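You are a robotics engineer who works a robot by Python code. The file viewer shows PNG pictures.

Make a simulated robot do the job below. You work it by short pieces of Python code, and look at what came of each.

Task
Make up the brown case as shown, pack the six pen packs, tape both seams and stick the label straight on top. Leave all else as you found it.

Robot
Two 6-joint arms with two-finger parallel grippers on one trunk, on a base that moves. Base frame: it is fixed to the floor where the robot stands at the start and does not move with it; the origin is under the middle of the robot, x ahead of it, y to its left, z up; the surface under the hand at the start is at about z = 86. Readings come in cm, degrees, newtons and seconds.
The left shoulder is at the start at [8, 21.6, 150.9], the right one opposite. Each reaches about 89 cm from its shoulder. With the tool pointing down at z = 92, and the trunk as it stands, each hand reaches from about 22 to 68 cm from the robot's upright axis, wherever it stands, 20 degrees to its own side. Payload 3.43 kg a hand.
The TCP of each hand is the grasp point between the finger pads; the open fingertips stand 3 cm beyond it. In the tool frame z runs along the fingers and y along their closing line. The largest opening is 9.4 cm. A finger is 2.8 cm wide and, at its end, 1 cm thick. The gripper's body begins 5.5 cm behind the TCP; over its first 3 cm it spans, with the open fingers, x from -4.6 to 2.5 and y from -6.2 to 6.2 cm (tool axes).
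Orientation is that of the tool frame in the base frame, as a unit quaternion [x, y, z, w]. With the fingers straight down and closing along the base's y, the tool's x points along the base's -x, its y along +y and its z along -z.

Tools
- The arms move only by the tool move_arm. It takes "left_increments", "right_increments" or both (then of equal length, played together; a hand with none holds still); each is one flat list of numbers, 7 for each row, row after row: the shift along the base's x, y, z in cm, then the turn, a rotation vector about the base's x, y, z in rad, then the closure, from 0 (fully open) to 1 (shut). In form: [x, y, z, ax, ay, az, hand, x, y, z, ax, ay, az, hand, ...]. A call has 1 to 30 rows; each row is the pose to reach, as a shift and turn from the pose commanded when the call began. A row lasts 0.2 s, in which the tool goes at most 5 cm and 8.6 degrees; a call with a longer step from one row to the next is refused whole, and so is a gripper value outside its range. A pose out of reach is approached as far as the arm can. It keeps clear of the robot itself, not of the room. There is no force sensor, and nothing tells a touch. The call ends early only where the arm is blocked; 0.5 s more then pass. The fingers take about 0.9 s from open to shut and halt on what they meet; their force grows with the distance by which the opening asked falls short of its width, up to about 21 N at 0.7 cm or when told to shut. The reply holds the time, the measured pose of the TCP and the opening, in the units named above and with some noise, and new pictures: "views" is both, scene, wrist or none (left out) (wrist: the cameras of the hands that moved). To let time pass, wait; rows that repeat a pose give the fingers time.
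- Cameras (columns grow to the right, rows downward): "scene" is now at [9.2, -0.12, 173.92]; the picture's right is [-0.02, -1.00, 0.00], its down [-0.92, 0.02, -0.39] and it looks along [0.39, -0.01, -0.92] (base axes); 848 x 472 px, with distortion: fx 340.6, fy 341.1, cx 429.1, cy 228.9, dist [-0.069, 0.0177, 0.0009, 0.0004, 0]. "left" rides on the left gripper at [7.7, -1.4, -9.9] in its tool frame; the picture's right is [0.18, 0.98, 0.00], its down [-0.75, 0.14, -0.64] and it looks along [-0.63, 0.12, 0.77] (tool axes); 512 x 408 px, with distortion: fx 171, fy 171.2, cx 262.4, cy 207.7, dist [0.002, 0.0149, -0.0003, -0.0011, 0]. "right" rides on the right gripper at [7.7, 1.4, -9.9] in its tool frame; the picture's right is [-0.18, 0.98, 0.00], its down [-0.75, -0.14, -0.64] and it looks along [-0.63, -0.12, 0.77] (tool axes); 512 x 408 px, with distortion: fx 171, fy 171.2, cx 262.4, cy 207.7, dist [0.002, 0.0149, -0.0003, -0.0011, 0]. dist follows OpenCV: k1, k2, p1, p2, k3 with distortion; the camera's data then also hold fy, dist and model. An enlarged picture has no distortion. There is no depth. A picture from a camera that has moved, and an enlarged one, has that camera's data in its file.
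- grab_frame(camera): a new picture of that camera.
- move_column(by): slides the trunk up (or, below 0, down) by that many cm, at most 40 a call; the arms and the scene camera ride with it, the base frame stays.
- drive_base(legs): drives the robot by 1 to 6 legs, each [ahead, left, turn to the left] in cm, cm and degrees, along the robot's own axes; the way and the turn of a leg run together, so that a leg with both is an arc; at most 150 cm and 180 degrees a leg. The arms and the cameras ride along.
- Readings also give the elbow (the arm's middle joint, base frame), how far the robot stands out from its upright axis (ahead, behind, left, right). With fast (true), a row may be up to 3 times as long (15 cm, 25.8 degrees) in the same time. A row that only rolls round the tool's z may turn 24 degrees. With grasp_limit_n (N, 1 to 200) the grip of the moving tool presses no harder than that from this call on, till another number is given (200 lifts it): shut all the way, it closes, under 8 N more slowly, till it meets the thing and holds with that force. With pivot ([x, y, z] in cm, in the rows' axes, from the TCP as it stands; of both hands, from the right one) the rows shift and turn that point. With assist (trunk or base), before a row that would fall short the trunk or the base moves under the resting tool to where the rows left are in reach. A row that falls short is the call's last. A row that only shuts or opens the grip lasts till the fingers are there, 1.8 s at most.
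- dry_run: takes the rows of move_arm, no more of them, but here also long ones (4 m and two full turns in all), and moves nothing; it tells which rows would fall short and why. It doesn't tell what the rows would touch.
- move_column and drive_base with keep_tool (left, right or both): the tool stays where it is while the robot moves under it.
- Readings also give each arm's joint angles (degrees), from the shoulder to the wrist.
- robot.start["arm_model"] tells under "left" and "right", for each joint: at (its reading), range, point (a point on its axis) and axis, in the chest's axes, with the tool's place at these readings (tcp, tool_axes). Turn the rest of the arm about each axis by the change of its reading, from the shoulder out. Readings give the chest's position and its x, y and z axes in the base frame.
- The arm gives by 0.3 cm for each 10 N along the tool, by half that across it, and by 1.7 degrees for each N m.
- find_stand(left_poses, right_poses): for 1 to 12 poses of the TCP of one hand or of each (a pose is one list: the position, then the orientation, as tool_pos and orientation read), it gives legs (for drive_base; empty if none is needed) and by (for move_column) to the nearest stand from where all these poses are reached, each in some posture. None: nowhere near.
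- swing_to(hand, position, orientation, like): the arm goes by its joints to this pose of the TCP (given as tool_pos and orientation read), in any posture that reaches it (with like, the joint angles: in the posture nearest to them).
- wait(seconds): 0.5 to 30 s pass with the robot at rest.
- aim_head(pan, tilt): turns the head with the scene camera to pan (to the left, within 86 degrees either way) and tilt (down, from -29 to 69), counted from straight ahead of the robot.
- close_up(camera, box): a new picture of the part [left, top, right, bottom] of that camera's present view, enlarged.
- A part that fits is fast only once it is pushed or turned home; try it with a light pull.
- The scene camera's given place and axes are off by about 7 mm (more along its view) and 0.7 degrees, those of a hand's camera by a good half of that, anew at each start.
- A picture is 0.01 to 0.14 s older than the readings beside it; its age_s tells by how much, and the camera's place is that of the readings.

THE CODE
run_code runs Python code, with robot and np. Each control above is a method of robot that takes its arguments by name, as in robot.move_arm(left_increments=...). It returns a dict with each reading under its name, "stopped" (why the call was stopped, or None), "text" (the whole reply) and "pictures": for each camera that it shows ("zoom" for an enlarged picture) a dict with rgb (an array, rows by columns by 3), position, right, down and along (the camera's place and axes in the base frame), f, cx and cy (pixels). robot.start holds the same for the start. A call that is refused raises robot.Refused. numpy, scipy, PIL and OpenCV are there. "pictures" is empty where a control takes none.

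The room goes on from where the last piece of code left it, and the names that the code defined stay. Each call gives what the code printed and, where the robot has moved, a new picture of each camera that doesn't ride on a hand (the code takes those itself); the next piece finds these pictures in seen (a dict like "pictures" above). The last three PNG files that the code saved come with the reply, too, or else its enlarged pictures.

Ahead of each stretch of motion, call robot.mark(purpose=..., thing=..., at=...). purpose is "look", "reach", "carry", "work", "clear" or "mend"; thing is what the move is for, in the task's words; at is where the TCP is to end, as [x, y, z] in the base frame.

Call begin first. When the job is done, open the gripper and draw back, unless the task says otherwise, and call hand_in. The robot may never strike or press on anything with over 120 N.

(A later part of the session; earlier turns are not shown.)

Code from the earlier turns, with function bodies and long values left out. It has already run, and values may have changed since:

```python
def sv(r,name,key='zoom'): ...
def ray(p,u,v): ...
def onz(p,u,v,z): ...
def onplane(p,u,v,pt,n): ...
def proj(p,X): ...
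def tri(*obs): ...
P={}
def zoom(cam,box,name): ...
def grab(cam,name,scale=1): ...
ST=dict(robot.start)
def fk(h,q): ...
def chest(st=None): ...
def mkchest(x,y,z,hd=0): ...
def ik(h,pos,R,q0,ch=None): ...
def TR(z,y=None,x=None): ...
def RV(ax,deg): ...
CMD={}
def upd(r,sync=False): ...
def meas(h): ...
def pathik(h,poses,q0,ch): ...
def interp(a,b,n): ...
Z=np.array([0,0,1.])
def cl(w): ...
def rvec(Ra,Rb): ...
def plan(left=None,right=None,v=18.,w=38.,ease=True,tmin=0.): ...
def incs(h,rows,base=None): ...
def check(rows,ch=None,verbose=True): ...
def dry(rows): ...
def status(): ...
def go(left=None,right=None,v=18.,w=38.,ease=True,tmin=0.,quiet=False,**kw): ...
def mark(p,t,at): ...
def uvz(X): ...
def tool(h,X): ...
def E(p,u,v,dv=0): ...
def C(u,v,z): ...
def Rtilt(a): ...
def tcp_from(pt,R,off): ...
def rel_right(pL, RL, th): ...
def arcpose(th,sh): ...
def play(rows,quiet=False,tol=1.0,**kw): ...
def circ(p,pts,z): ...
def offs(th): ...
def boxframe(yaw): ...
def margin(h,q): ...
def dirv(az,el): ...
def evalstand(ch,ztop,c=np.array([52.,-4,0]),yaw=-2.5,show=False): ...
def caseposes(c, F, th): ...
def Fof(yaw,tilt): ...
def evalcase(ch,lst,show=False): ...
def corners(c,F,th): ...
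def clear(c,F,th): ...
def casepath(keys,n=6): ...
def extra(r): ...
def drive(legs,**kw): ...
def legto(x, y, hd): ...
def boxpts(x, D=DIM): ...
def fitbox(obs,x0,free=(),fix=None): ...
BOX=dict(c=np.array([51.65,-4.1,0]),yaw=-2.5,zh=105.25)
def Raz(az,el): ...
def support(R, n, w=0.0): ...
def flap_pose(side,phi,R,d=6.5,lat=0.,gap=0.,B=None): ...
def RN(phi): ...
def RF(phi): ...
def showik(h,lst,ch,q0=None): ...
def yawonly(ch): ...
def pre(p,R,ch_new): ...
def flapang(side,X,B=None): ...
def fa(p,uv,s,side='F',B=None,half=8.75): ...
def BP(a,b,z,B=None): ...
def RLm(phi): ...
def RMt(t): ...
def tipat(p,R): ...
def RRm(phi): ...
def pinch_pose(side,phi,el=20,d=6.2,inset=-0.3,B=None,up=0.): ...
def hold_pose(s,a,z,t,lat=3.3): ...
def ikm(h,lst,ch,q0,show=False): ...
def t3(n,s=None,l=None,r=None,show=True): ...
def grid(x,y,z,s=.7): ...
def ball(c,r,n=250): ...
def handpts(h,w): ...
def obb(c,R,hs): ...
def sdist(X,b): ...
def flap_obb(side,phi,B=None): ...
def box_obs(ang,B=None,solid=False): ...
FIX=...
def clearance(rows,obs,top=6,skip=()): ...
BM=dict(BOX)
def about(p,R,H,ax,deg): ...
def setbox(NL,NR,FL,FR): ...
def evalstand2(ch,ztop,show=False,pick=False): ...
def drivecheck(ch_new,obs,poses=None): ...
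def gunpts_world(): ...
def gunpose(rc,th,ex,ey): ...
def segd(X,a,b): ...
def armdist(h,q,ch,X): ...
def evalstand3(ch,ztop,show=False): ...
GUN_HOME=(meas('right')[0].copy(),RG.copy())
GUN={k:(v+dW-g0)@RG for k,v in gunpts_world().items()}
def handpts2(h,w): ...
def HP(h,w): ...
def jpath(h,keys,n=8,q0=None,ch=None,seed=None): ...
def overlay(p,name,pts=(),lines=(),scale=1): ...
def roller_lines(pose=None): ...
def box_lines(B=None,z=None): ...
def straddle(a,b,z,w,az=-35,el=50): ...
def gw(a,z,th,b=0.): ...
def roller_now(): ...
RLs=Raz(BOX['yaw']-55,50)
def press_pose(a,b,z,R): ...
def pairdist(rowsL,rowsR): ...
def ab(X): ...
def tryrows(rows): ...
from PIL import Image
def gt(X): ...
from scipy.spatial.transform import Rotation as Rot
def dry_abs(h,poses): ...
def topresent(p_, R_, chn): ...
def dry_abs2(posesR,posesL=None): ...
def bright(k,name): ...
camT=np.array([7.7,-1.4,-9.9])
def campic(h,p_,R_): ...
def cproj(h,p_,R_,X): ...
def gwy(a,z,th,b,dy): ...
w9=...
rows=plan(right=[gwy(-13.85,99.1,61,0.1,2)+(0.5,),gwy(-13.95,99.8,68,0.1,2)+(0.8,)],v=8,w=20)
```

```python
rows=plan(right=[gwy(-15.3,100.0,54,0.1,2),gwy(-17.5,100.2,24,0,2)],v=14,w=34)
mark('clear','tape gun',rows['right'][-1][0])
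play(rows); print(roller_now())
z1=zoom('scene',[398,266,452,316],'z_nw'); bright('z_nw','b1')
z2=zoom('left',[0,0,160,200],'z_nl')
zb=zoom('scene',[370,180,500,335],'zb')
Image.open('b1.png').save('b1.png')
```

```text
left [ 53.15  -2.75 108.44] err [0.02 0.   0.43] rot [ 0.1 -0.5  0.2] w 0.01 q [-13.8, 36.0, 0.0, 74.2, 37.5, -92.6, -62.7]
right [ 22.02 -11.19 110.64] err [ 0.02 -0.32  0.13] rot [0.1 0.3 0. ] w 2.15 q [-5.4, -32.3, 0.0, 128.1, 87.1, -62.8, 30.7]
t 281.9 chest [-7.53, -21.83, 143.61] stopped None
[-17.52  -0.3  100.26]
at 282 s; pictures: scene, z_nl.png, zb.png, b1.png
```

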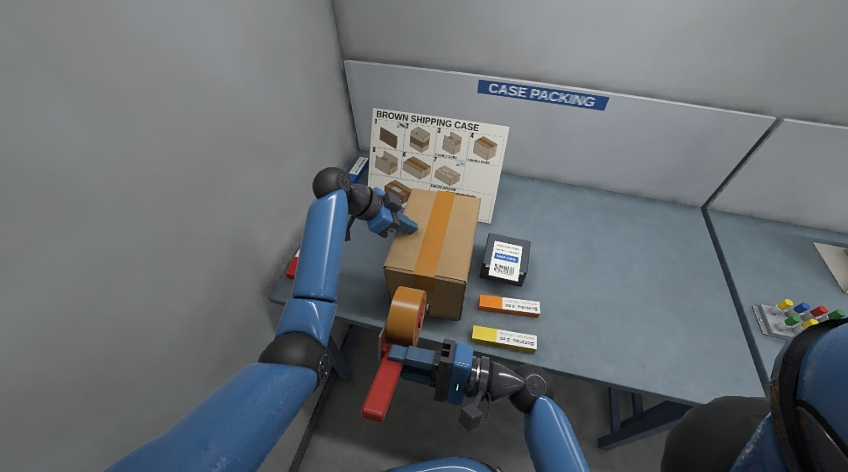

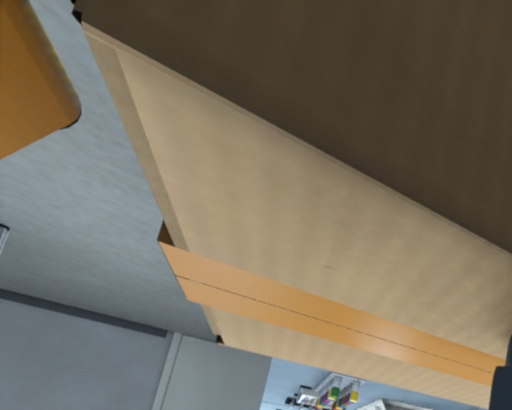

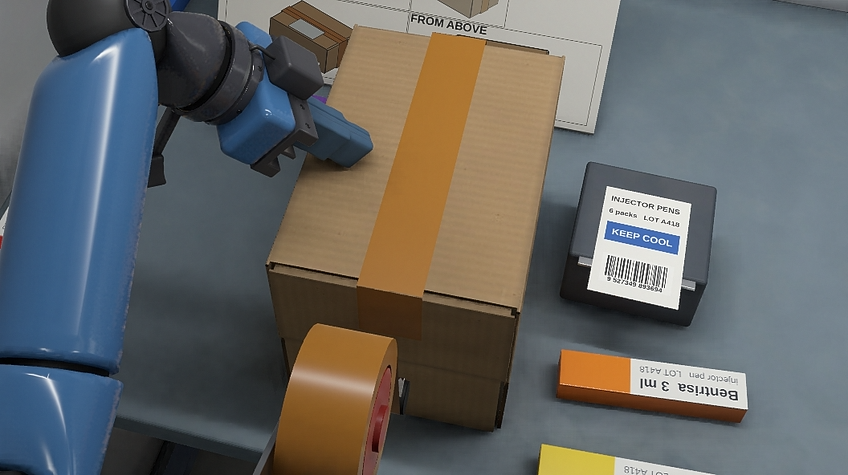

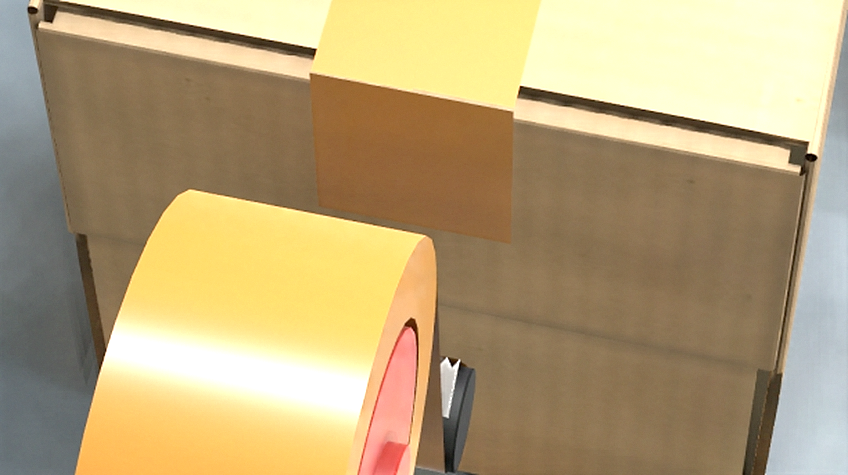

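```python
zb=P['zb']
W={k:onz(zb,*v,105.4) for k,v in {'FL':(354,25),'FR':(565,57),'NL':(267,260),'NR':(521,308),'tFL':(432,33),'tFR':(486,40),'tNL':(357,285),'tNR':(423,297)}.items()}
d=(W['tFL']+W['tFR']-W['tNL']-W['tNR']); yw=np.degrees(np.arctan2(d[1],d[0])); c=(W['FL']+W['FR']+W['NL']+W['NR'])/4
print('yaw',yw,c)
BOX['c']=np.array([c[0]+0.25,c[1]+0.36,0.]); BOX['yaw']=yw; BM['c']=BOX['c'].copy(); BM['yaw']=yw
ex,ey=boxframe(yw)[:2]
def Rzx(z,x):
    z=np.array(z,float); z/=np.linalg.norm(z); x=np.array(x,float); x-=z*(x@z); x/=np.linalg.norm(x)
    return np.c_[x,np.cross(z,x),z]
def flipposes(c,yaw,zg,phi,sq=0.0):
    e1,e2=boxframe(yaw)[:2]; C=np.array([c[0],c[1],zg])
    RL0=Rzx(-e2,-Z); RLp=RV(e2,phi)@RL0
    pL=C+e2*(9.32+3.0-sq)
    zR=dirv(90+yaw-15,40); RR_=Rzx(zR,Z)
    return (pL,RLp),(C-e2*(9.32-sq)-zR*3.0-e2*0.9,RR_)
print(dirv(75,40))
keysF=[(98.4,0),(103,5),(107,45),(107,90),(105,135),(99,175),(93.5,180)]
def evalflip(ch,show=False):
    out={}
    for h,i,seeds in (('left',0,([0,30,0,70,80,-90,-60],[0,30,0,70,80,-90,100])),('right',1,([0,20,0,90,40,-90,60],))):
        best=None
        for s in seeds:
            q=np.array(s,float); Q=[]; ok=True
            for zg,phi in keysF:
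                p_,R_=flipposes(BOX['c'],BOX['yaw'],zg,phi)[i]
                o=ik(h,p_,R_,q,ch); q=o[0]; Q.append(q)
                if o[1]>0.05: ok=False;break
            if ok: best=np.array(Q);break
        out[h]=best
    return out
for st in ((3,-8,132,0),(8,-14,135,0),(8,-8,135,0),(6,-4,135,-10),(8,-4,140,0),(10,-10,140,-10),(10,-10,140,10),(4,-2,135,0)):
    chn=mkchest(*st); o=evalflip(chn)
    g=[ik('right',GUN_HOME[0]+[0,0,dz],GUN_HOME[1],np.array([30,30,0,60,0,-90,0.]),chn) for dz in (0,8)]
    print(st,'gun',[(round(x[1],1),x[0][[3,5]].round()) for x in g])
    for h in o: print('   ',h,None if o[h] is None else (o[h].min(0).round(),o[h].max(0).round()))
```

```text
yaw -0.6245216476838531 [ 55.79  -9.79 105.4 ]
[ 0.2   0.74 -0.64]
(3, -8, 132, 0) gun [(0.6, array([ 12., -79.])), (0.0, array([ 34., -97.]))]
    left (array([  12.,   18.,    0.,   69.,   89., -103.,  -84.]), array([  12.,   19.,    0.,   92.,   95., -102.,   93.]))
    right None
(8, -14, 135, 0) gun [(0.0, array([  59., -100.])), (0.0, array([  69., -112.]))]
    left (array([  21.,   12.,    0.,   70.,   87., -112.,  -87.]), array([  21.,   14.,    0.,   95.,   97., -111.,   89.]))
    right (array([   2.,    2.,    0.,  113.,   49., -112.,  117.]), array([  2.,  13.,   0., 127.,  53., -96., 137.]))
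(8, -8, 135, 0) gun [(0.0, array([ 38., -90.])), (0.0, array([  52., -104.]))]
    left (array([  14.,    9.,    0.,   74.,   89., -104.,  -86.]), array([  14.,   11.,    0.,   98.,   95., -103.,   90.]))
    right None
(6, -4, 135, -10) gun [(3.5, array([ 12., -74.])), (1.7, array([ 12., -82.]))]
    left (array([  21.,    6.,    0.,   79.,   89., -102.,  -85.]), array([  21.,    8.,    0.,  103.,   94., -101.,   91.]))
    right None
(8, -4, 140, 0) gun [(2.5, array([ 12., -70.])), (0.1, array([ 12., -79.]))]
    left (array([  8.,   8.,   0.,  63.,  88., -99., -95.]), array([  8.,  12.,   0.,  92.,  92., -99.,  81.]))
    right None
(10, -10, 140, -10) gun [(0.0, array([ 26., -79.])), (0.0, array([ 49., -98.]))]
    left (array([  31.,    3.,    0.,   71.,   85., -112.,  -94.]), array([  31.,    6.,    0.,   99.,   95., -111.,   82.]))
    right (array([  -3.,    3.,    0.,  102.,   49., -108.,  107.]), array([ -3.,  10.,   0., 118.,  53., -93., 126.]))
(10, -10, 140, 10) gun [(0.0, array([ 49., -90.])), (0.0, array([  63., -104.]))]
    left (array([   4.,   13.,    0.,   55.,   85., -105.,  -97.]), array([   4.,   18.,    0.,   86.,   92., -104.,   79.]))
    right (array([  24.,   -8.,    0.,  113.,   51., -114.,  103.]), array([ 24.,   1.,   0., 131.,  57., -98., 125.]))
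(4, -2, 135, 0) gun [(4.2, array([ 12., -73.])), (2.4, array([ 12., -81.]))]
    left (array([  5.,  14.,   0.,  67.,  89., -96., -88.]), array([  5.,  16.,   0.,  92.,  92., -95.,  88.]))
    right None
at 282 s; pictures: none, as the robot has not moved
```

```python
STN=(10,-10,140,5); chn=mkchest(*STN)
chn_sameZ=mkchest(10,-10,143.6,5)
Rlook=RV(Z,-33)@CMD['left'][1]
plook=BP(21,8,111)
print('look',ik('left',plook,Rlook,np.array([0,30,0,60,40,-90,-80.]),chn_sameZ), np.round(ab(plook+Rlook@camT),1),[cproj('left',plook,Rlook,BP(13.5,0,z)) for z in (105,100,95)])
preL=pre(plook,Rlook,chn_sameZ); print(preL[0])
pG=GUN_HOME[0]+np.array([0,0,8.0])
preR=pre(pG,GUN_HOME[1],chn_sameZ); print(preR[0])
print('gun',[ik('right',GUN_HOME[0]+[0,0,dz],GUN_HOME[1],np.array([30,30,0,60,0,-90,0.]),chn_sameZ) for dz in (0,8)])
def flipposes(c,yaw,zg,phi,sq=0.0,az=62,el=36):
    e1,e2=boxframe(yaw)[:2]; C=np.array([c[0],c[1],zg])
    RL0=Rzx(-e2,-Z); RLp=RV(e2,phi)@RL0
    pL=C+e2*(9.32+3.0-sq)
    zR=dirv(az+yaw,el); RR_=Rzx(zR,Z)
    return (pL,RLp),(C-e2*(9.32-sq)-zR*3.0-e2*0.9,RR_)
for zt_ in (143.6,140,137):
    o=evalflip(mkchest(10,-10,zt_,5))
    for h in o: print(zt_,'   ',h,None if o[h] is None else (o[h].min(0).round(),o[h].max(0).round()))
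print(meas('right')[2] if len(meas('right'))>2 else '', ST['right_joint angles'])
```

```text
look (array([  -5.58,   50.43,    0.  ,   52.04,   41.26, -102.04,  -85.65]), 1.7481560278070007e-13) [ 20.6  20.4 113.6] [array([204., 162.,  21.]), array([210., 126.,  22.]), array([216.,  93.,  23.])]
[ 54.31   5.56 111.01]
[ 58.53 -69.05  99.04]
gun [(array([ 52.59,  45.09,   0.  ,  34.95,  -0.  , -80.05, -54.78]), 6.650496854030054e-12), (array([ 52.58,  41.88,   0.  ,  55.5 ,  -0.  , -97.39, -54.78]), 5.526778358434982e-12)]
143.6     left (array([  11.,   10.,    0.,   47.,   83., -106., -103.]), array([  11.,   18.,    0.,   84.,   91., -105.,   73.]))
143.6     right (array([ 17., -13.,   0., 109.,  51., -96., 105.]), array([ 17.,  -8.,   0., 130.,  52., -80., 125.]))
140     left (array([  11.,   10.,    0.,   60.,   85., -106.,  -96.]), array([  11.,   14.,    0.,   90.,   93., -106.,   80.]))
140     right (array([  17.,  -13.,    0.,  115.,   51., -101.,  110.]), array([ 17.,  -5.,   0., 134.,  52., -84., 131.]))
137     left (array([  11.,   10.,    0.,   69.,   87., -106.,  -90.]), array([  11.,   12.,    0.,   95.,   94., -106.,   86.]))
137     right (array([  17.,  -12.,    0.,  120.,   51., -105.,  115.]), array([ 17.,  -2.,   0., 137.,  53., -88., 136.]))
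 [-5.4, -32.3, 0.0, 128.1, 87.1, -62.8, 30.7]
at 282 s; pictures: none, as the robot has not moved
```

```python
plook=BP(21,8,112); preL=pre(plook,Rlook,chn_sameZ)
CMD['right']=meas('right')[:2]
pL0,RL0=CMD['left']
from scipy.spatial.transform import Slerp
def sl(Ra,Rb,t): return Slerp([0,1],Rot.from_matrix([Ra,Rb]))([t]).as_matrix()[0]
Ra=CMD['right'][1]; Rb=preR[1]
wr=[(np.array([23,-22,111.]),sl(Ra,Rb,0.15),0),(np.array([31,-42,108.]),sl(Ra,Rb,0.5),0),(np.array([47,-61,102.]),sl(Ra,Rb,0.85),0),(preR[0]+[0,0,0.5],Rb,0)]
wl=[(pL0+[0,0.5,2.5],RL0,0),(preL[0],preL[1],0)]
rows=plan(left=wl,right=wr,v=22,w=38); check(rows); dry(rows)
obs=dict(FIX); obs['box']=obb(BP(0,0,95.7),np.c_[ex,ey,Z],np.array([13.3,9.35,9.7]))
clearance(rows,obs,top=5)
print(len(rows['right']))
drivecheck(chn_sameZ,obs,poses={'left':(preL[0],preL[1],1.0),'right':(preR[0]+[0,0,0.5],Rb,1.0)})
```

```text
left rows 19 err 0.0 maxstep 5.2 
  min [ -14.   36.    0.   53.   37. -103.  -85.] max [ -6.  51.   0.  75.  41. -93. -62.] end [  -6.   51.    0.   53.   41. -103.  -85.]
right rows 19 err 13.69 maxstep 17.8 
  min [  -2.  -33.    0.   56.   -0. -115.  -55.] max [ 55.  42.   0. 135.  86. -67.  32.] end [ 53.  42.   0.  56.  -0. -98. -55.]
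right hand would fall short: row 3, 4, 5, 6, 7, 8, 9, 10, 11, 12, 13, 14, 15, 16, 17, 18, 19, 20 (row 3: the arm would meet the robot's body; short by 2.5 cm and 3.0 degrees; another posture of the arm reaches the last pose; with assist the robot looks for a place from which the rows are in reach)
  clear ('left', 'finger', 'box') (-0.4, 0)
  clear ('right', 'roller', 'box') (1.9, 3)
  clear ('left', 'body', 'box') (5.3, 0)
  clear ('right', 'roll', 'box') (5.8, 4)
  clear ('left', 'cam', 'box') (7.8, 0)
19
  clear ('left', 'finger', 'box') (3.4, 8)
  clear ('right', 'roll', 'table') (8.5, 11)
  clear ('right', 'roller', 'table') (8.5, 11)
  clear ('left', 'body', 'poster') (9.6, 11)
at 282 s; pictures: scene
```

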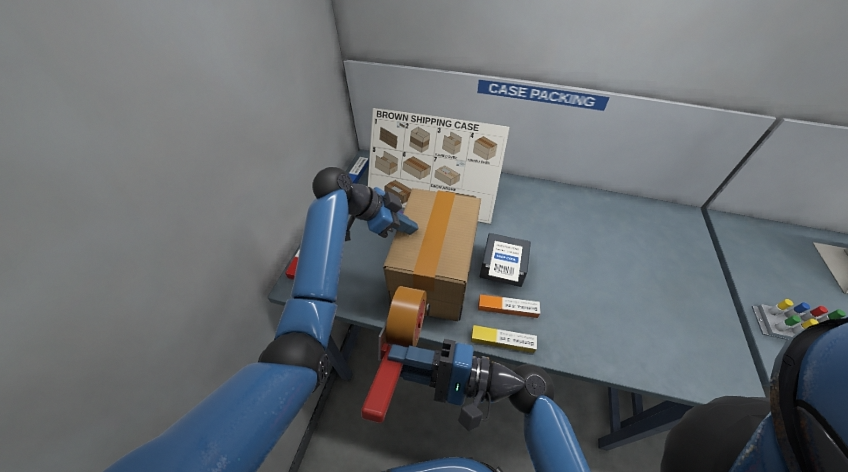

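```python
chp=chest()
def fkw(h,q,ch=None):
    ch=ch or chest(); p_,R_=fk(h,np.array(q,float))[:2]
    return ch[0]+ch[1]@p_, ch[1]@R_
q0=np.array(ST['right_joint angles']); print(fkw('right',q0)[0],CMD['right'][0])
qf=ik('right',preR[0]+[0,0,0.5],Rb,np.array([52,42,0,55,0,-97,-55.]),chp)[0]; print(qf)
from scipy.interpolate import PchipInterpolator
def qpath(h,Qs,ts,n,w=0):
    f=PchipInterpolator(ts,np.array(Qs,float),axis=0)
    return [fkw(h,f(t))+(w,) for t in np.linspace(0,1,n+1)[1:]]
for qm in ([12,-22,0,122,75,-80,15],[10,-24,0,128,70,-70,15],[14,-20,0,124,70,-70,10]):
    wr=qpath('right',[q0,qm,qf],[0,0.3,1],12)
    rows=plan(left=wl,right=wr,v=24,w=38); check({'right':rows['right']}); dry(rows); clearance({'right':rows['right']},obs,top=3)
    print([w_[0].round() for w_ in wr[::2]], len(rows['right']))
```

```text
[ 21.96 -11.19 110.6 ] [ 22.02 -11.19 110.64]
[ 52.6   41.86   0.    56.35  -0.04 -98.26 -54.8 ]
right rows 21 err 0.0 maxstep 5.5 
  min [ -4. -32.   0.  56.  -0. -99. -55.] max [ 53.  42.   0. 128.  86. -65.  30.] end [ 53.  42.   0.  56.  -0. -98. -55.]
every row is in reach
  clear ('right', 'roller', 'box') (-5.3, 5)
  clear ('right', 'roll', 'box') (-3.6, 6)
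  clear ('right', 'roll', 'printer') (-0.5, 12)
[array([ 23., -12., 110.]), array([ 28., -14., 107.]), array([ 36., -19., 103.]), array([ 46., -27.,  98.]), array([ 54., -40.,  95.]), array([ 59., -59.,  96.])] 21
right rows 23 err 0.0 maxstep 6.6 
  min [ -4. -32.   0.  56.  -0. -98. -55.] max [ 53.  42.   0. 128.  86. -63.  30.] end [ 53.  42.   0.  56.  -0. -98. -55.]
every row is in reach
  clear ('right', 'roller', 'box') (-3.5, 4)
  clear ('right', 'roll', 'box') (-1.0, 9)
  clear ('right', 'handle', 'box') (-0.8, 9)
[array([ 24., -12., 110.]), array([ 30., -14., 109.]), array([ 38., -19., 107.]), array([ 48., -27., 102.]), array([ 57., -41.,  97.]), array([ 60., -59.,  97.])] 23
right rows 22 err 0.0 maxstep 6.9 
  min [ -4. -32.   0.  56.  -0. -98. -55.] max [ 53.  42.   0. 128.  86. -63.  30.] end [ 53.  42.   0.  56.  -0. -98. -55.]
every row is in reach
  clear ('right', 'roller', 'box') (-3.4, 3)
  clear ('right', 'handle', 'box') (-1.0, 8)
  clear ('right', 'roll', 'box') (-0.6, 8)
[array([ 26., -12., 110.]), array([ 34., -15., 108.]), array([ 43., -21., 106.]), array([ 52., -31., 101.]), array([ 59., -45.,  97.]), array([ 60., -61.,  97.])] 22
at 282 s; pictures: scene
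```

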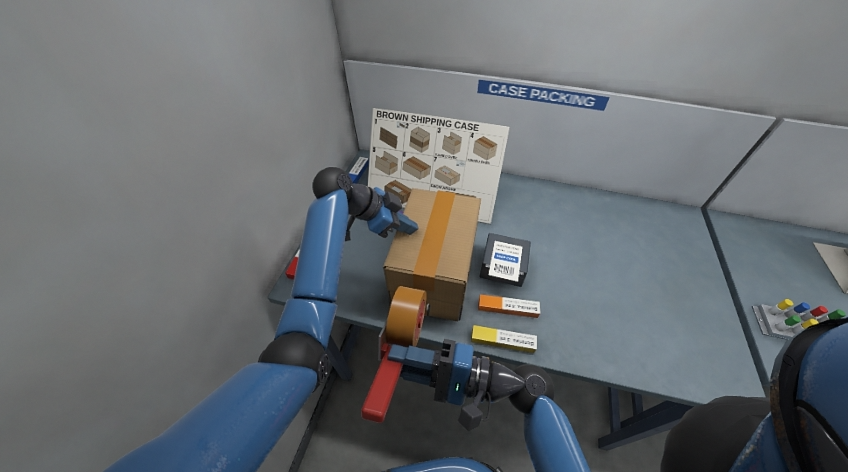

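```python
GP=np.vstack([v[::4] for v in GUN.values()]+[np.array([[-14,1.5,5.3],[-16,-1,5.3],[-12,-3,5.3]])])
hp=HP('right',2.2); print(type(hp), list(hp.keys()) if isinstance(hp,dict) else hp.shape)
HPt=np.vstack([v[::5] for k,v in hp.items()]) if isinstance(hp,dict) else hp
def minclear(poses,pts,ob):
    m=1e9
    for p_,R_ in poses:
        X=p_+pts@R_.T
        for b in ob.values(): m=min(m,sdist(X,b).min())
    return m
rng=np.random.default_rng(0)
ob2={k:obs[k] for k in ('box','printer','table')}
def cost(x,ret=False):
    qm=np.insert(x,2,0)
    f=PchipInterpolator([0,0.4,1],np.array([q0,qm,qf]),axis=0); Q=f(np.linspace(0,1,15)[1:])
    ps=[fkw('right',q,chp) for q in Q]
    m=minclear(ps,HPt,ob2)
    body=max(0,(np.clip(Q[:,0],-5,30)*0.45-31-Q[:,1]).max())
    L=sum(np.linalg.norm(a[0]-b[0]) for a,b in zip(ps,ps[1:]))+sum(np.degrees(np.linalg.norm(rvec(a[1],b[1]))) for a,b in zip(ps,ps[1:]))*0.3
    lim=max(0,-Q[:,5].min()-108)+max(0,Q[:,3].max()-140)
    if ret: return m,body,L,qm
    return L+30*max(0,3.0-m)+10*body+10*lim
from scipy.optimize import minimize
best=None
for x0 in ([30,-15,130,60,-70,0],[35,-10,130,60,-90,30],[25,-18,135,40,-60,0]):
    o=minimize(cost,np.array(x0,float),method='Nelder-Mead',options=dict(maxfev=250,initial_simplex=np.array(x0,float)+np.vstack([np.zeros(6),np.eye(6)*10])))
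    print(o.fun,cost(o.x,True))
    if best is None or o.fun<best.fun: best=o
qm=np.insert(best.x,2,0)
f=PchipInterpolator([0,0.4,1],np.array([q0,qm,qf]),axis=0)
wr=[fkw('right',f(t))+(0,) for t in np.linspace(0,1,13)[1:]]
rows=plan(left=wl,right=wr,v=24,w=38); check({'right':rows['right']}); dry(rows); clearance({'right':rows['right']},obs,top=3)
print([w_[0].round() for w_ in wr], len(rows['right']))
```

```text
<class 'dict'> ['finger', 'body', 'cam', 'wrist', 'handle', 'roll', 'roller']
124.48157004502664 (np.float64(3.001079174733623), 0, np.float64(124.48157004502664), array([  26.07,    0.24,    0.  ,  140.01,   63.66, -107.99,    2.95]))
126.17543270130858 (np.float64(3.0008057404995703), 0, np.float64(126.17543270130858), array([  34.9 ,    3.7 ,    0.  ,  140.01,   73.74, -108.  ,   21.25]))
114.126173416016 (np.float64(3.113056110955231), 0, np.float64(114.126173416016), array([  44.96,   -4.38,    0.  ,  139.99,   54.44, -107.84,  -21.23]))
right rows 25 err 0.0 maxstep 11.7 
  min [  -4.  -32.    0.   56.   -0. -108.  -55.] max [ 53.  42.   0. 140.  86. -64.  30.] end [ 53.  42.   0.  56.  -0. -98. -55.]
every row is in reach
  clear ('right', 'roller', 'box') (-0.2, 2)
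  clear ('right', 'roll', 'box') (7.3, 2)
  clear ('right', 'roll', 'table') (8.6, 24)
[array([ 27., -14., 114.]), array([ 31., -19., 115.]), array([ 35., -26., 114.]), array([ 39., -32., 114.]), array([ 42., -37., 115.]), array([ 46., -41., 116.]), array([ 49., -46., 116.]), array([ 53., -52., 114.]), array([ 56., -57., 112.]), array([ 58., -62., 108.]), array([ 59., -66., 104.]), array([ 59., -69., 100.])] 25
at 282 s; pictures: scene
```

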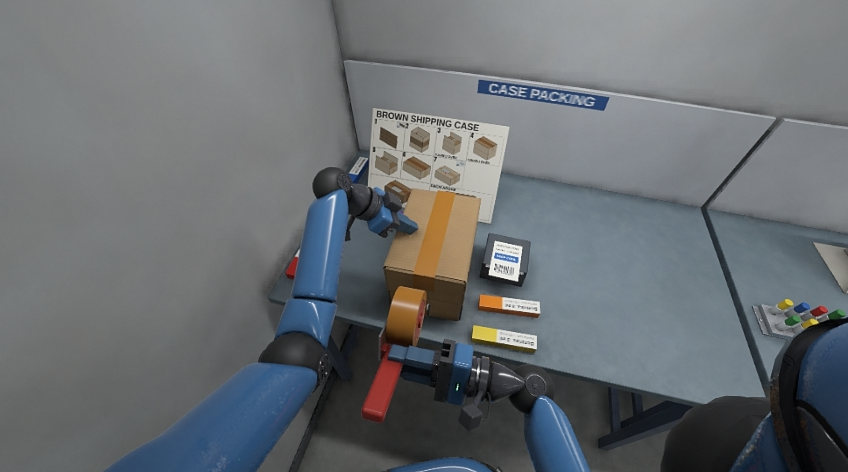

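```python
wr2=[gw(-17,106.5,17,-0.8),gw(-15,110,13,-2.5)]+wr[1:]
rows=plan(left=wl,right=wr2,v=24,w=38); check({'right':rows['right']}); t_=dry(rows); cl_=clearance(rows,obs,top=4)
mn=min(v[0] for k,v in cl_.items() if k[0]=='right')
print(mn,len(rows['right']))
if mn>2.0 and 'fall short' not in t_['text']:
    mark('carry','tape gun',wr2[-1][0])
    play(rows)
    sa=grab('scene','s_now',2)
```

```text
right rows 27 err 0.0 maxstep 11.5 
  min [  -5.  -33.    0.   56.   -0. -108.  -55.] max [ 53.  42.   0. 140.  86. -63.  32.] end [ 53.  42.   0.  56.  -0. -98. -55.]
every row is in reach
  clear ('left', 'finger', 'box') (-0.2, 0)
  clear ('right', 'roller', 'box') (2.8, 2)
  clear ('left', 'body', 'box') (5.5, 0)
  clear ('left', 'cam', 'box') (7.9, 0)
2.8 27
left [ 54.37   5.4  111.91] err [ 0.06 -0.16 -0.1 ] rot [-0.  -0.   0.1] w 0.01 q [-5.7, 50.4, 0.0, 53.8, 41.6, -103.2, -84.3]
right [ 58.46 -68.87  99.59] err [-0.06  0.17  0.05] rot [-0.2 -0.2  0.1] w 2.15 q [52.5, 41.3, 0.0, 57.7, 0.1, -98.8, -55.0]
t 287.9 chest [-7.42, -21.77, 143.62] stopped None
at 288 s; pictures: scene, s_now.png
```

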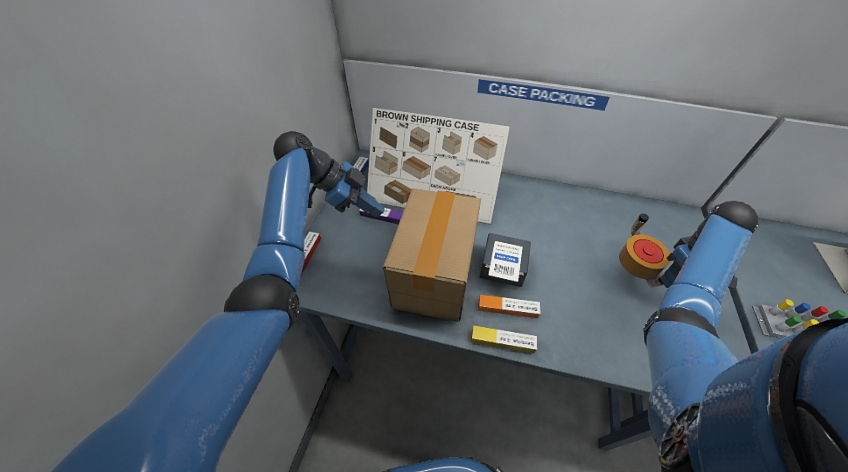

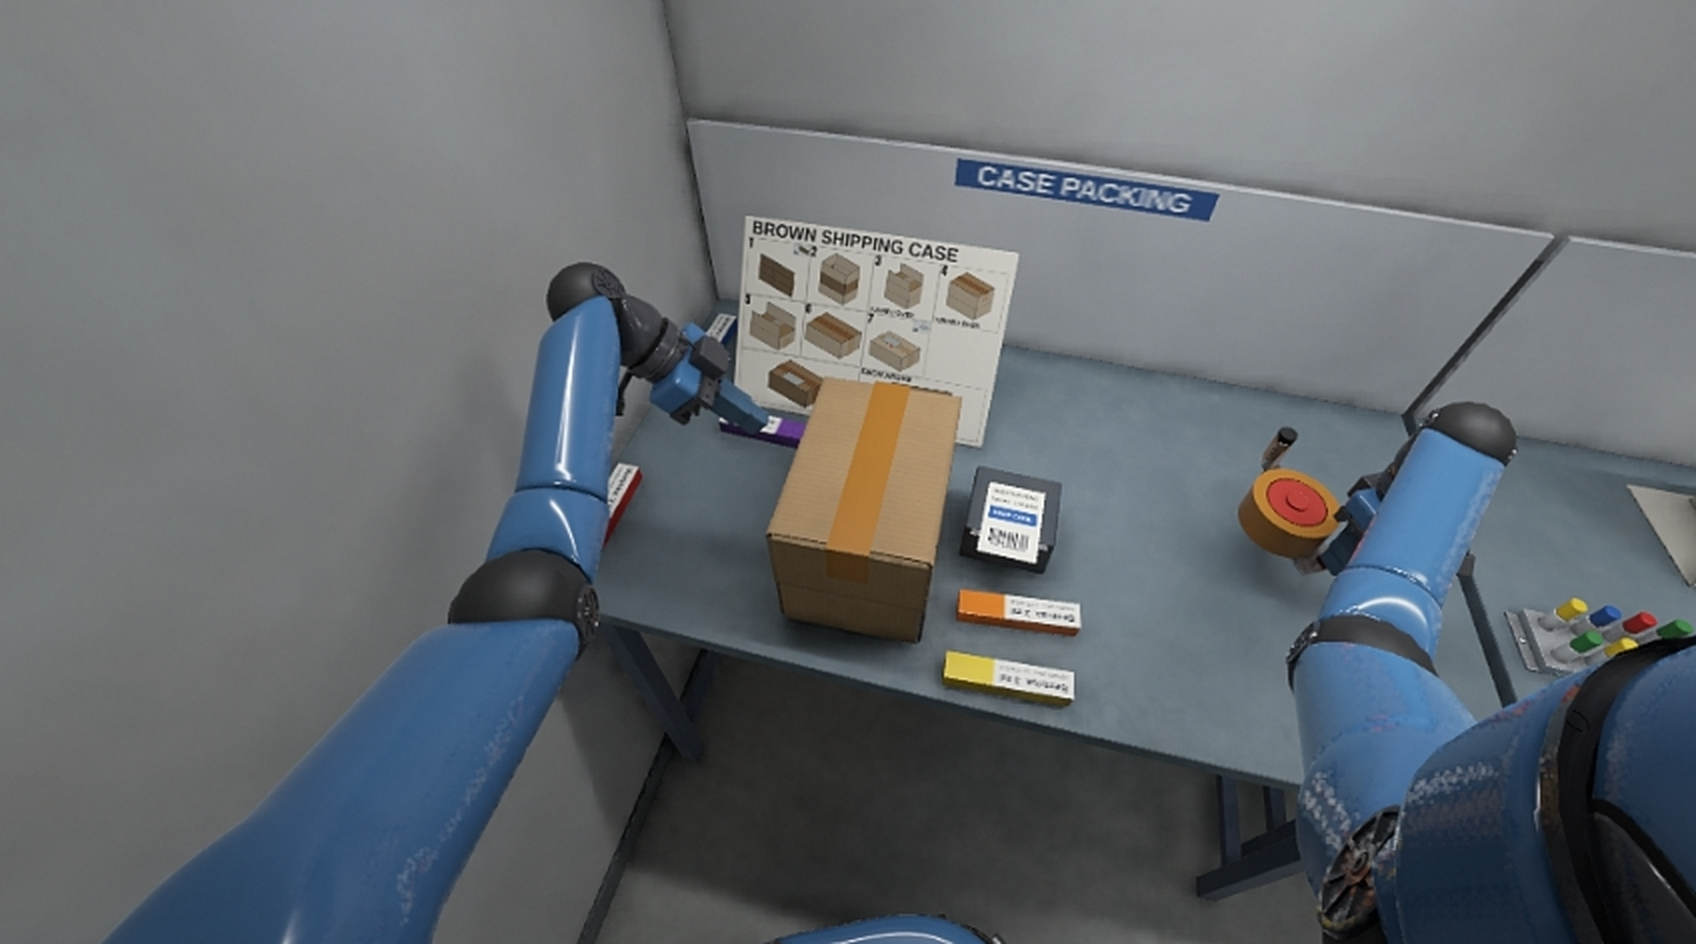

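```python
mark('carry','tape gun',pG)
leg=legto(9.6,-10,5); print(leg)
drive([leg]); status()
r=robot.aim_head(pan=0,tilt=58); upd(r)
sa=grab('scene','s_now',2); ll=grab('left','l_now',2)
z2=zoom('left',[160,70,290,190],'z_nl')
```

```text
[19.35, 7.53, -16.81]
left [ 76.5   -2.2  112.01] err [-0.05 -0.07 -0.04] rot [-0.1  0.1  0. ] w 0.01 q [-5.7, 50.5, 0.0, 53.8, 41.6, -103.3, -84.3]
right [ 58.6  -74.52  99.64] err [-0.15  0.17  0.11] rot [-0.  -0.   0.2] w 2.15 q [52.6, 41.4, 0.0, 57.6, 0.1, -98.8, -55.0]
t 290.6 chest [9.49, -10.21, 143.58] stopped None
[9.27, -10.06, 4.7]
left [ 76.5   -2.2  112.01] err [-0.05 -0.07 -0.04] rot [-0.1  0.1  0. ] w 0.01 q [-5.7, 50.5, 0.0, 53.8, 41.6, -103.3, -84.3]
right [ 58.6  -74.52  99.64] err [-0.15  0.17  0.11] rot [-0.  -0.   0.2] w 2.15 q [52.6, 41.4, 0.0, 57.6, 0.1, -98.8, -55.0]
t 290.6 chest [9.49, -10.21, 143.58] stopped None
at 292 s; pictures: scene, s_now.png, l_now.png, z_nl.png
```

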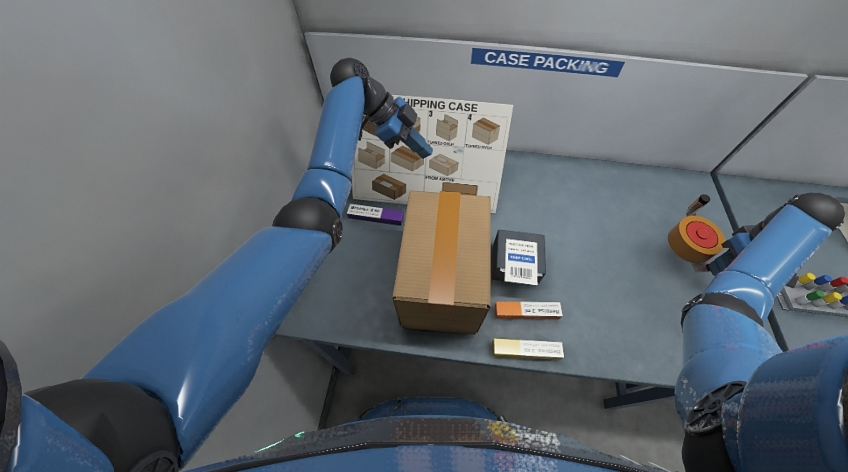

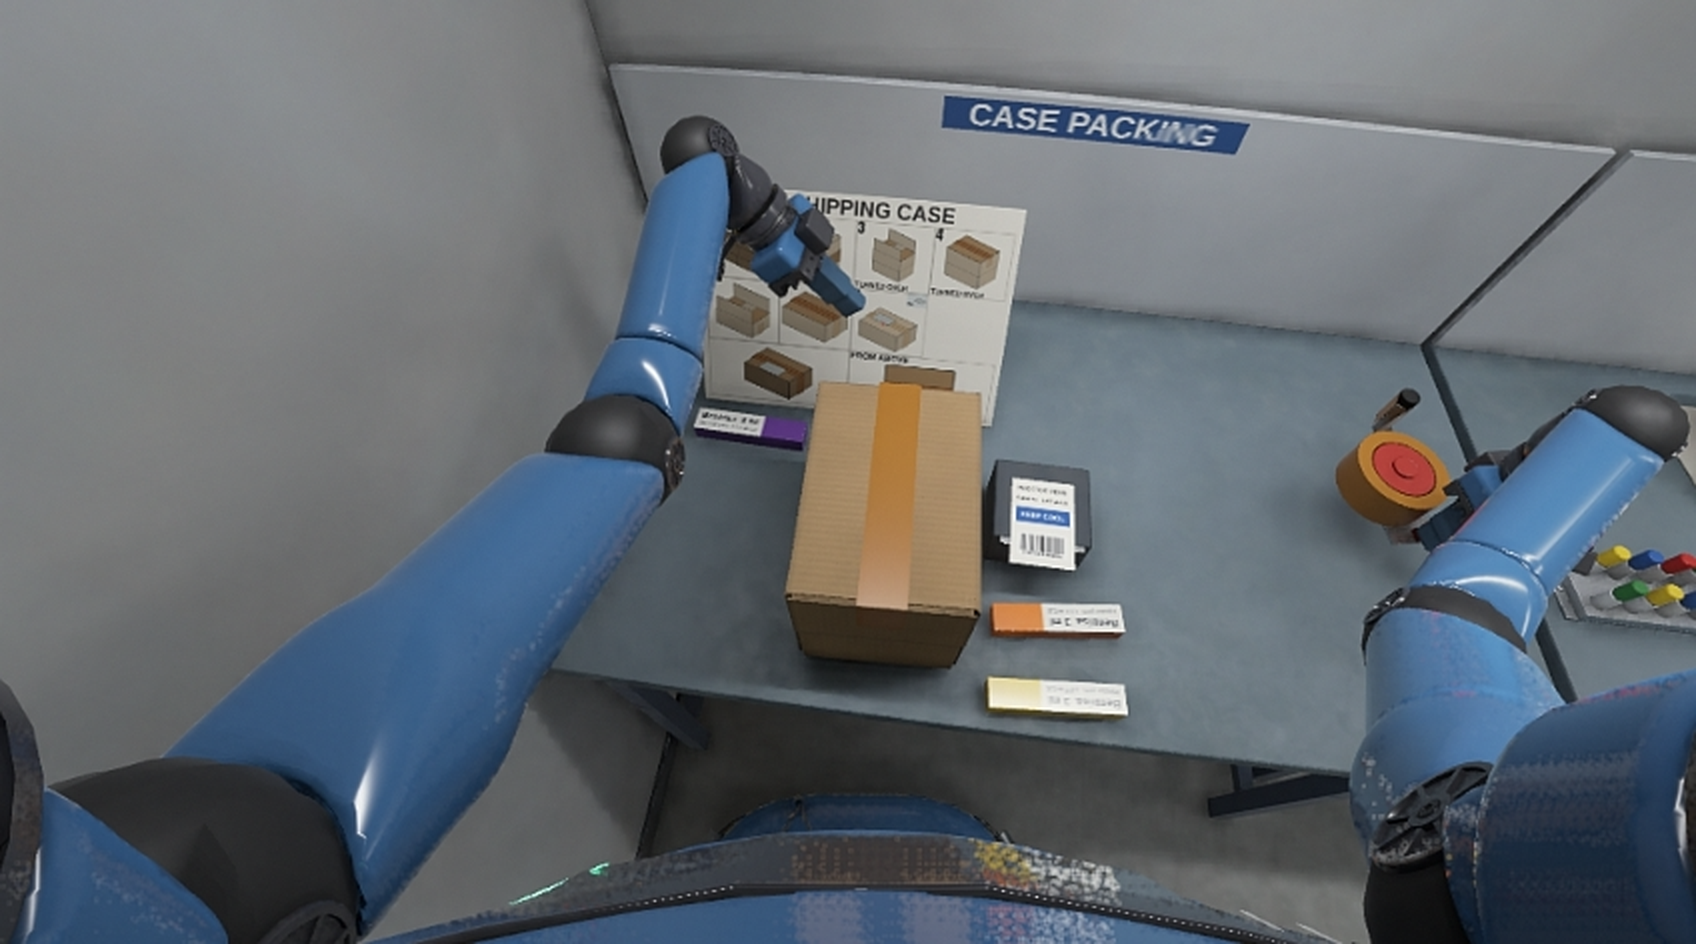

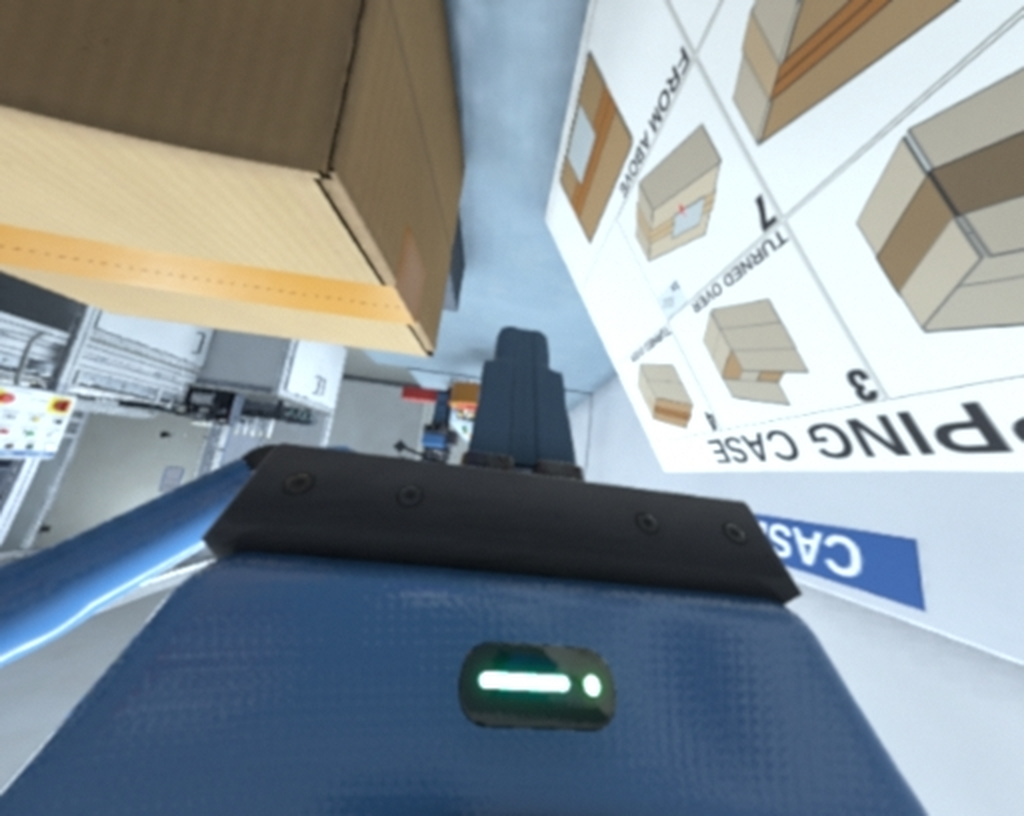

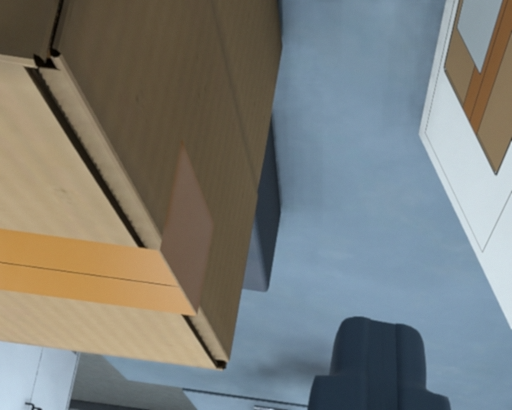

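```python
z_=P['z_nl']
A=onz(z_,160,250,105.45);B=onz(z_,195,315,105.45); print(np.round(ab(A),2),np.round(ab(B),2))
nrm=np.cross(A-B,Z); nrm/=np.linalg.norm(nrm)
for n,uv in (('leg end L',(184,146)),('leg end R',(213,228))): print(n,np.round(ab(onplane(z_,*uv,A,nrm)),2))
zb=zoom('scene',[380,185,510,340],'zb')
zg=zoom('scene',[640,170,800,300],'zg')
zp=zoom('left',[270,0,400,180],'zp')
```

```text
[ 13.05   2.65 105.45] [ 12.92  -2.1  105.45]
leg end L [ 13.04   2.34 101.54]
leg end R [ 12.91  -2.42 101.51]
at 292 s; pictures: zb.png, zg.png, zp.png
```

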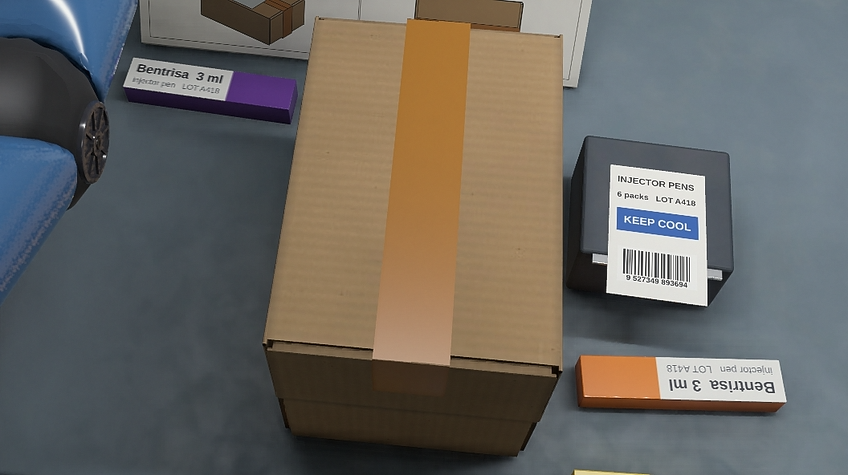

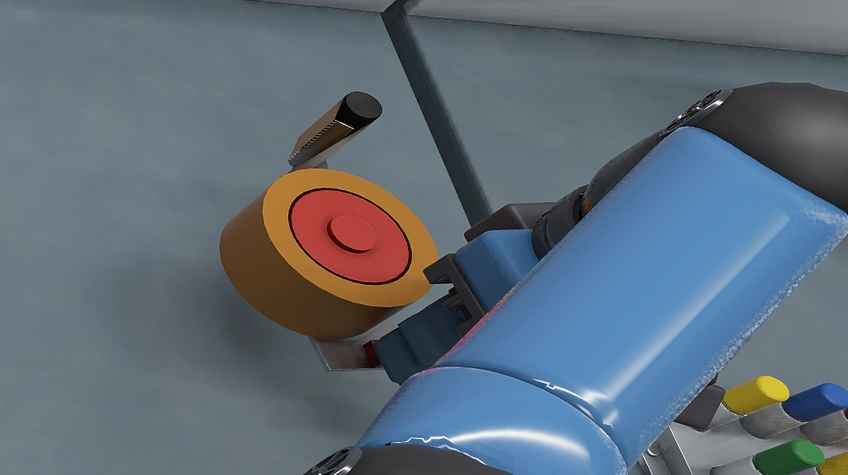

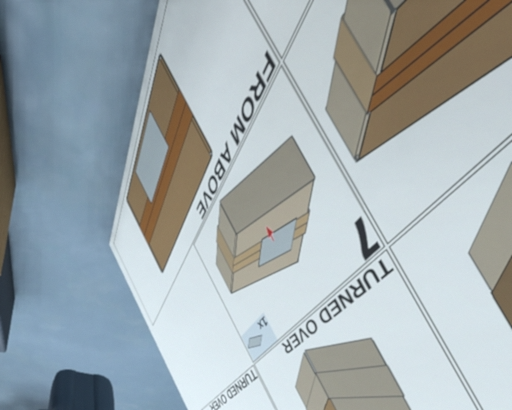

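```python
z4=zoom('scene',[465,110,505,150],'z4')
z5=zoom('scene',[352,135,432,178],'z5')
z6=zoom('scene',[365,150,490,205],'z6')
```

```text
at 292 s; pictures: z4.png, z5.png, z6.png
```

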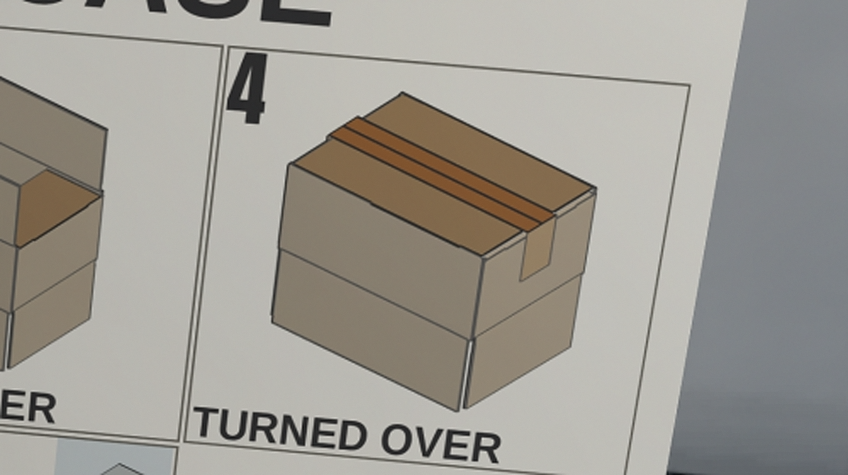

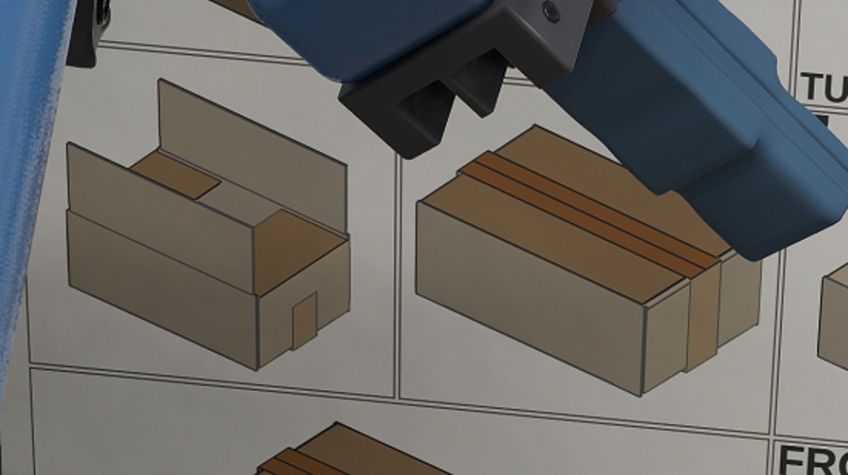

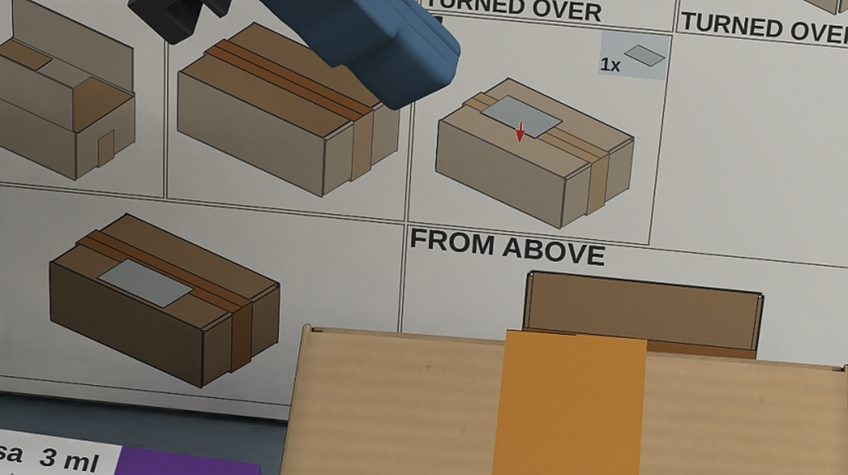

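```python
zb=P['zb']
W={k:onz(zb,*v,105.4) for k,v in {'FL':(314,18),'FR':(563,35),'NL':(263,338),'NR':(562,366),'tFL':(407,19),'tFR':(470,23),'tNL':(373,359),'tNR':(449,366)}.items()}
d=(W['tFL']+W['tFR']-W['tNL']-W['tNR']); yw=np.degrees(np.arctan2(d[1],d[0])); c=(W['FL']+W['FR']+W['NL']+W['NR'])/4
print('yaw',yw,c,BOX)
ch0=chest()
for st in ((2.5,-13,143.6,10),(2,-15,143.6,10),(1,-15,143.6,12),(0,-16,143.6,12)):
    chn=mkchest(*st)
    ks=[(16.5,110,82),(16,98.6,86),(14.2,98.6,88),(14.2,105,88),(13,106.3,84),(0,106.3,60),(-12.6,106.3,45),(-14.4,104,42),(-14.4,99.6,45),(-14.2,99.5,61),(-14.4,99.8,67),(-17,101,55),(-15,110,55)]
    q=np.array([15,30,0,70,88,-85,100.]);Q=[]
    for k in ks:
        o=ik('right',*gw(*k)[:2],q,chn); q=o[0]; Q.append(np.r_[q,o[1]])
    Q=np.array(Q); print(st,Q.min(0).round(),Q.max(0).round())
    pr=[topresent(*gw(*k)[:2],chn) for k in ks]
    # lead-in through an upright pose
    pl=[topresent(*press_pose(-1,6.5,105.3,RLs)[:2],chn)]*(len(pr)+2)
    mid=[fkw('right',[35,30,0,80,45,-95,20]),fkw('right',[20,30,0,80,85,-85,95])]
    print('   ',dry_abs2(mid+pr,pl)[:200])
    o=evalflip(mkchest(st[0],st[1],131,st[3])); print('    flip',[None if v is None else (v.min(0).round()[[3,5]],v.max(0).round()[3]) for v in o.values()],'gun',[ik('right',GUN_HOME[0]+[0,0,dz],GUN_HOME[1],np.array([30,30,0,60,0,-90,0.]),mkchest(st[0],st[1],131,st[3]))[0][[3,5]].round() for dz in (0,6)])
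```

```text
yaw -0.6278107334618608 [ 55.76  -9.73 105.4 ] {'c': array([56.04, -9.43,  0.  ]), 'yaw': np.float64(-0.6245216476838531), 'zh': 104.85}
(2.5, -13, 143.6, 10) [  6. -31.   0.  49.  88. -89.  59.   0.] [  9.  44.   0. 147.  90. -86. 105.   2.]
Traceback (most recent call last):
  File "code158", line 15, in <module>
    pl=[topresent(*press_pose(-1,6.5,105.3,RLs)[:2],chn)]*(len(pr)+2)
        ~~~~~~~~~^^^^^^^^^^^^^^^^^^^^^^^^^^^^^^^^^^^^^^^
  File "code117", line 18, in topresent
    return c0+A0@(A1.T@(np.array(p_)-c1)), A0@A1.T@R_
                                           ~~~~~~~^~~
ValueError: matmul: Input operand 1 does not have enough dimensions (has 0, gufunc core with signature (n?,k),(k,m?)->(n?,m?) requires 1)
at 292 s; pictures: none, as the robot has not moved
```

```python
pp=press_pose(-1,6.5,105.3,RLs); print(pp,RLs.round(2))
for st in ((2.5,-13,143.6,10),(1,-15,143.6,12),(0,-16,143.6,12),(-1,-15,143.6,12)):
    chn=mkchest(*st)
    ks=[(16.5,109,82),(16,98.6,86),(14.2,98.6,88),(14.2,105,88),(13,106.3,84),(0,106.3,60),(-12.6,106.3,30),(-14.4,104,25),(-14.4,99.6,40),(-14.2,99.5,61),(-14.4,99.8,67),(-17,101,45),(-15,109,25)]
    q=np.array([15,30,0,70,88,-85,100.]);Q=[]
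    for k in ks:
        o=ik('right',*gw(*k)[:2],q,chn); q=o[0]; Q.append(np.r_[q,o[1]])
    Q=np.array(Q); print(st,Q.min(0).round(),Q.max(0).round())
    pr=[topresent(*gw(*k)[:2],chn) for k in ks]
    pl=[topresent(pp,RLs,chn)]*(len(pr)+2)
    mid=[fkw('right',[35,30,0,80,45,-95,20]),fkw('right',[20,30,0,80,85,-85,95])]
    print('   ',dry_abs2(mid+pr,pl)[:200])
    o=evalflip(mkchest(st[0],st[1],131,st[3])); print('    flip',[None if v is None else (v.min(0).round()[[3,5]],v.max(0).round()[3]) for v in o.values()],'gun',[ik('right',GUN_HOME[0]+[0,0,dz],GUN_HOME[1],np.array([30,30,0,60,0,-90,0.]),mkchest(st[0],st[1],131,st[3]))[0][[3,5]].round() for dz in (0,6)])
```

```text
[ 54.69  -2.16 108.32] [[-0.37  0.88  0.31]
 [ 0.67  0.48 -0.57]
 [-0.64  0.   -0.77]]
(2.5, -13, 143.6, 10) [  4. -39.   0.  49.  88. -89.  34.   0.] [  9.  43.   0. 147.  90. -84. 105.   0.]
    right hand would fall short: row 15 (row 15: joint 3 at its end (1 is at the shoulder); short by 0.5 cm and 2.0 degrees; the last pose is in reach with the trunk moved by 5.0 cm; with assist the robot
    flip [(array([  55., -106.]), np.float64(80.0)), (array([ 120., -108.]), np.float64(132.0))] gun [array([  51., -100.]), array([  59., -109.])]
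(1, -15, 143.6, 12) [ -1. -37.   0.  45.  85. -87.  35.   0.] [ 10.  46.   0. 147.  90. -77. 104.   0.]
    every row is in reach
    flip [(array([  43., -107.]), np.float64(72.0)), (array([ 119., -107.]), np.float64(131.0))] gun [array([  53., -101.]), array([  60., -110.])]
(0, -16, 143.6, 12) [ -4. -35.   0.  38.  84. -86.  37.   0.] [  9.  49.   0. 146.  90. -74. 103.   0.]
    every row is in reach
    flip [(array([  35., -108.]), np.float64(68.0)), (array([ 117., -105.]), np.float64(129.0))] gun [array([  53., -101.]), array([  60., -110.])]
(-1, -15, 143.6, 12) [  1. -34.   0.  30.  86. -87.  38.   0.] [ 10.  53.   0. 145.  90. -79. 101.   0.]
    every row is in reach
    flip [(array([  30., -107.]), np.float64(66.0)), (array([ 115., -106.]), np.float64(127.0))] gun [array([ 46., -97.]), array([  54., -106.])]
at 292 s; pictures: scene
```

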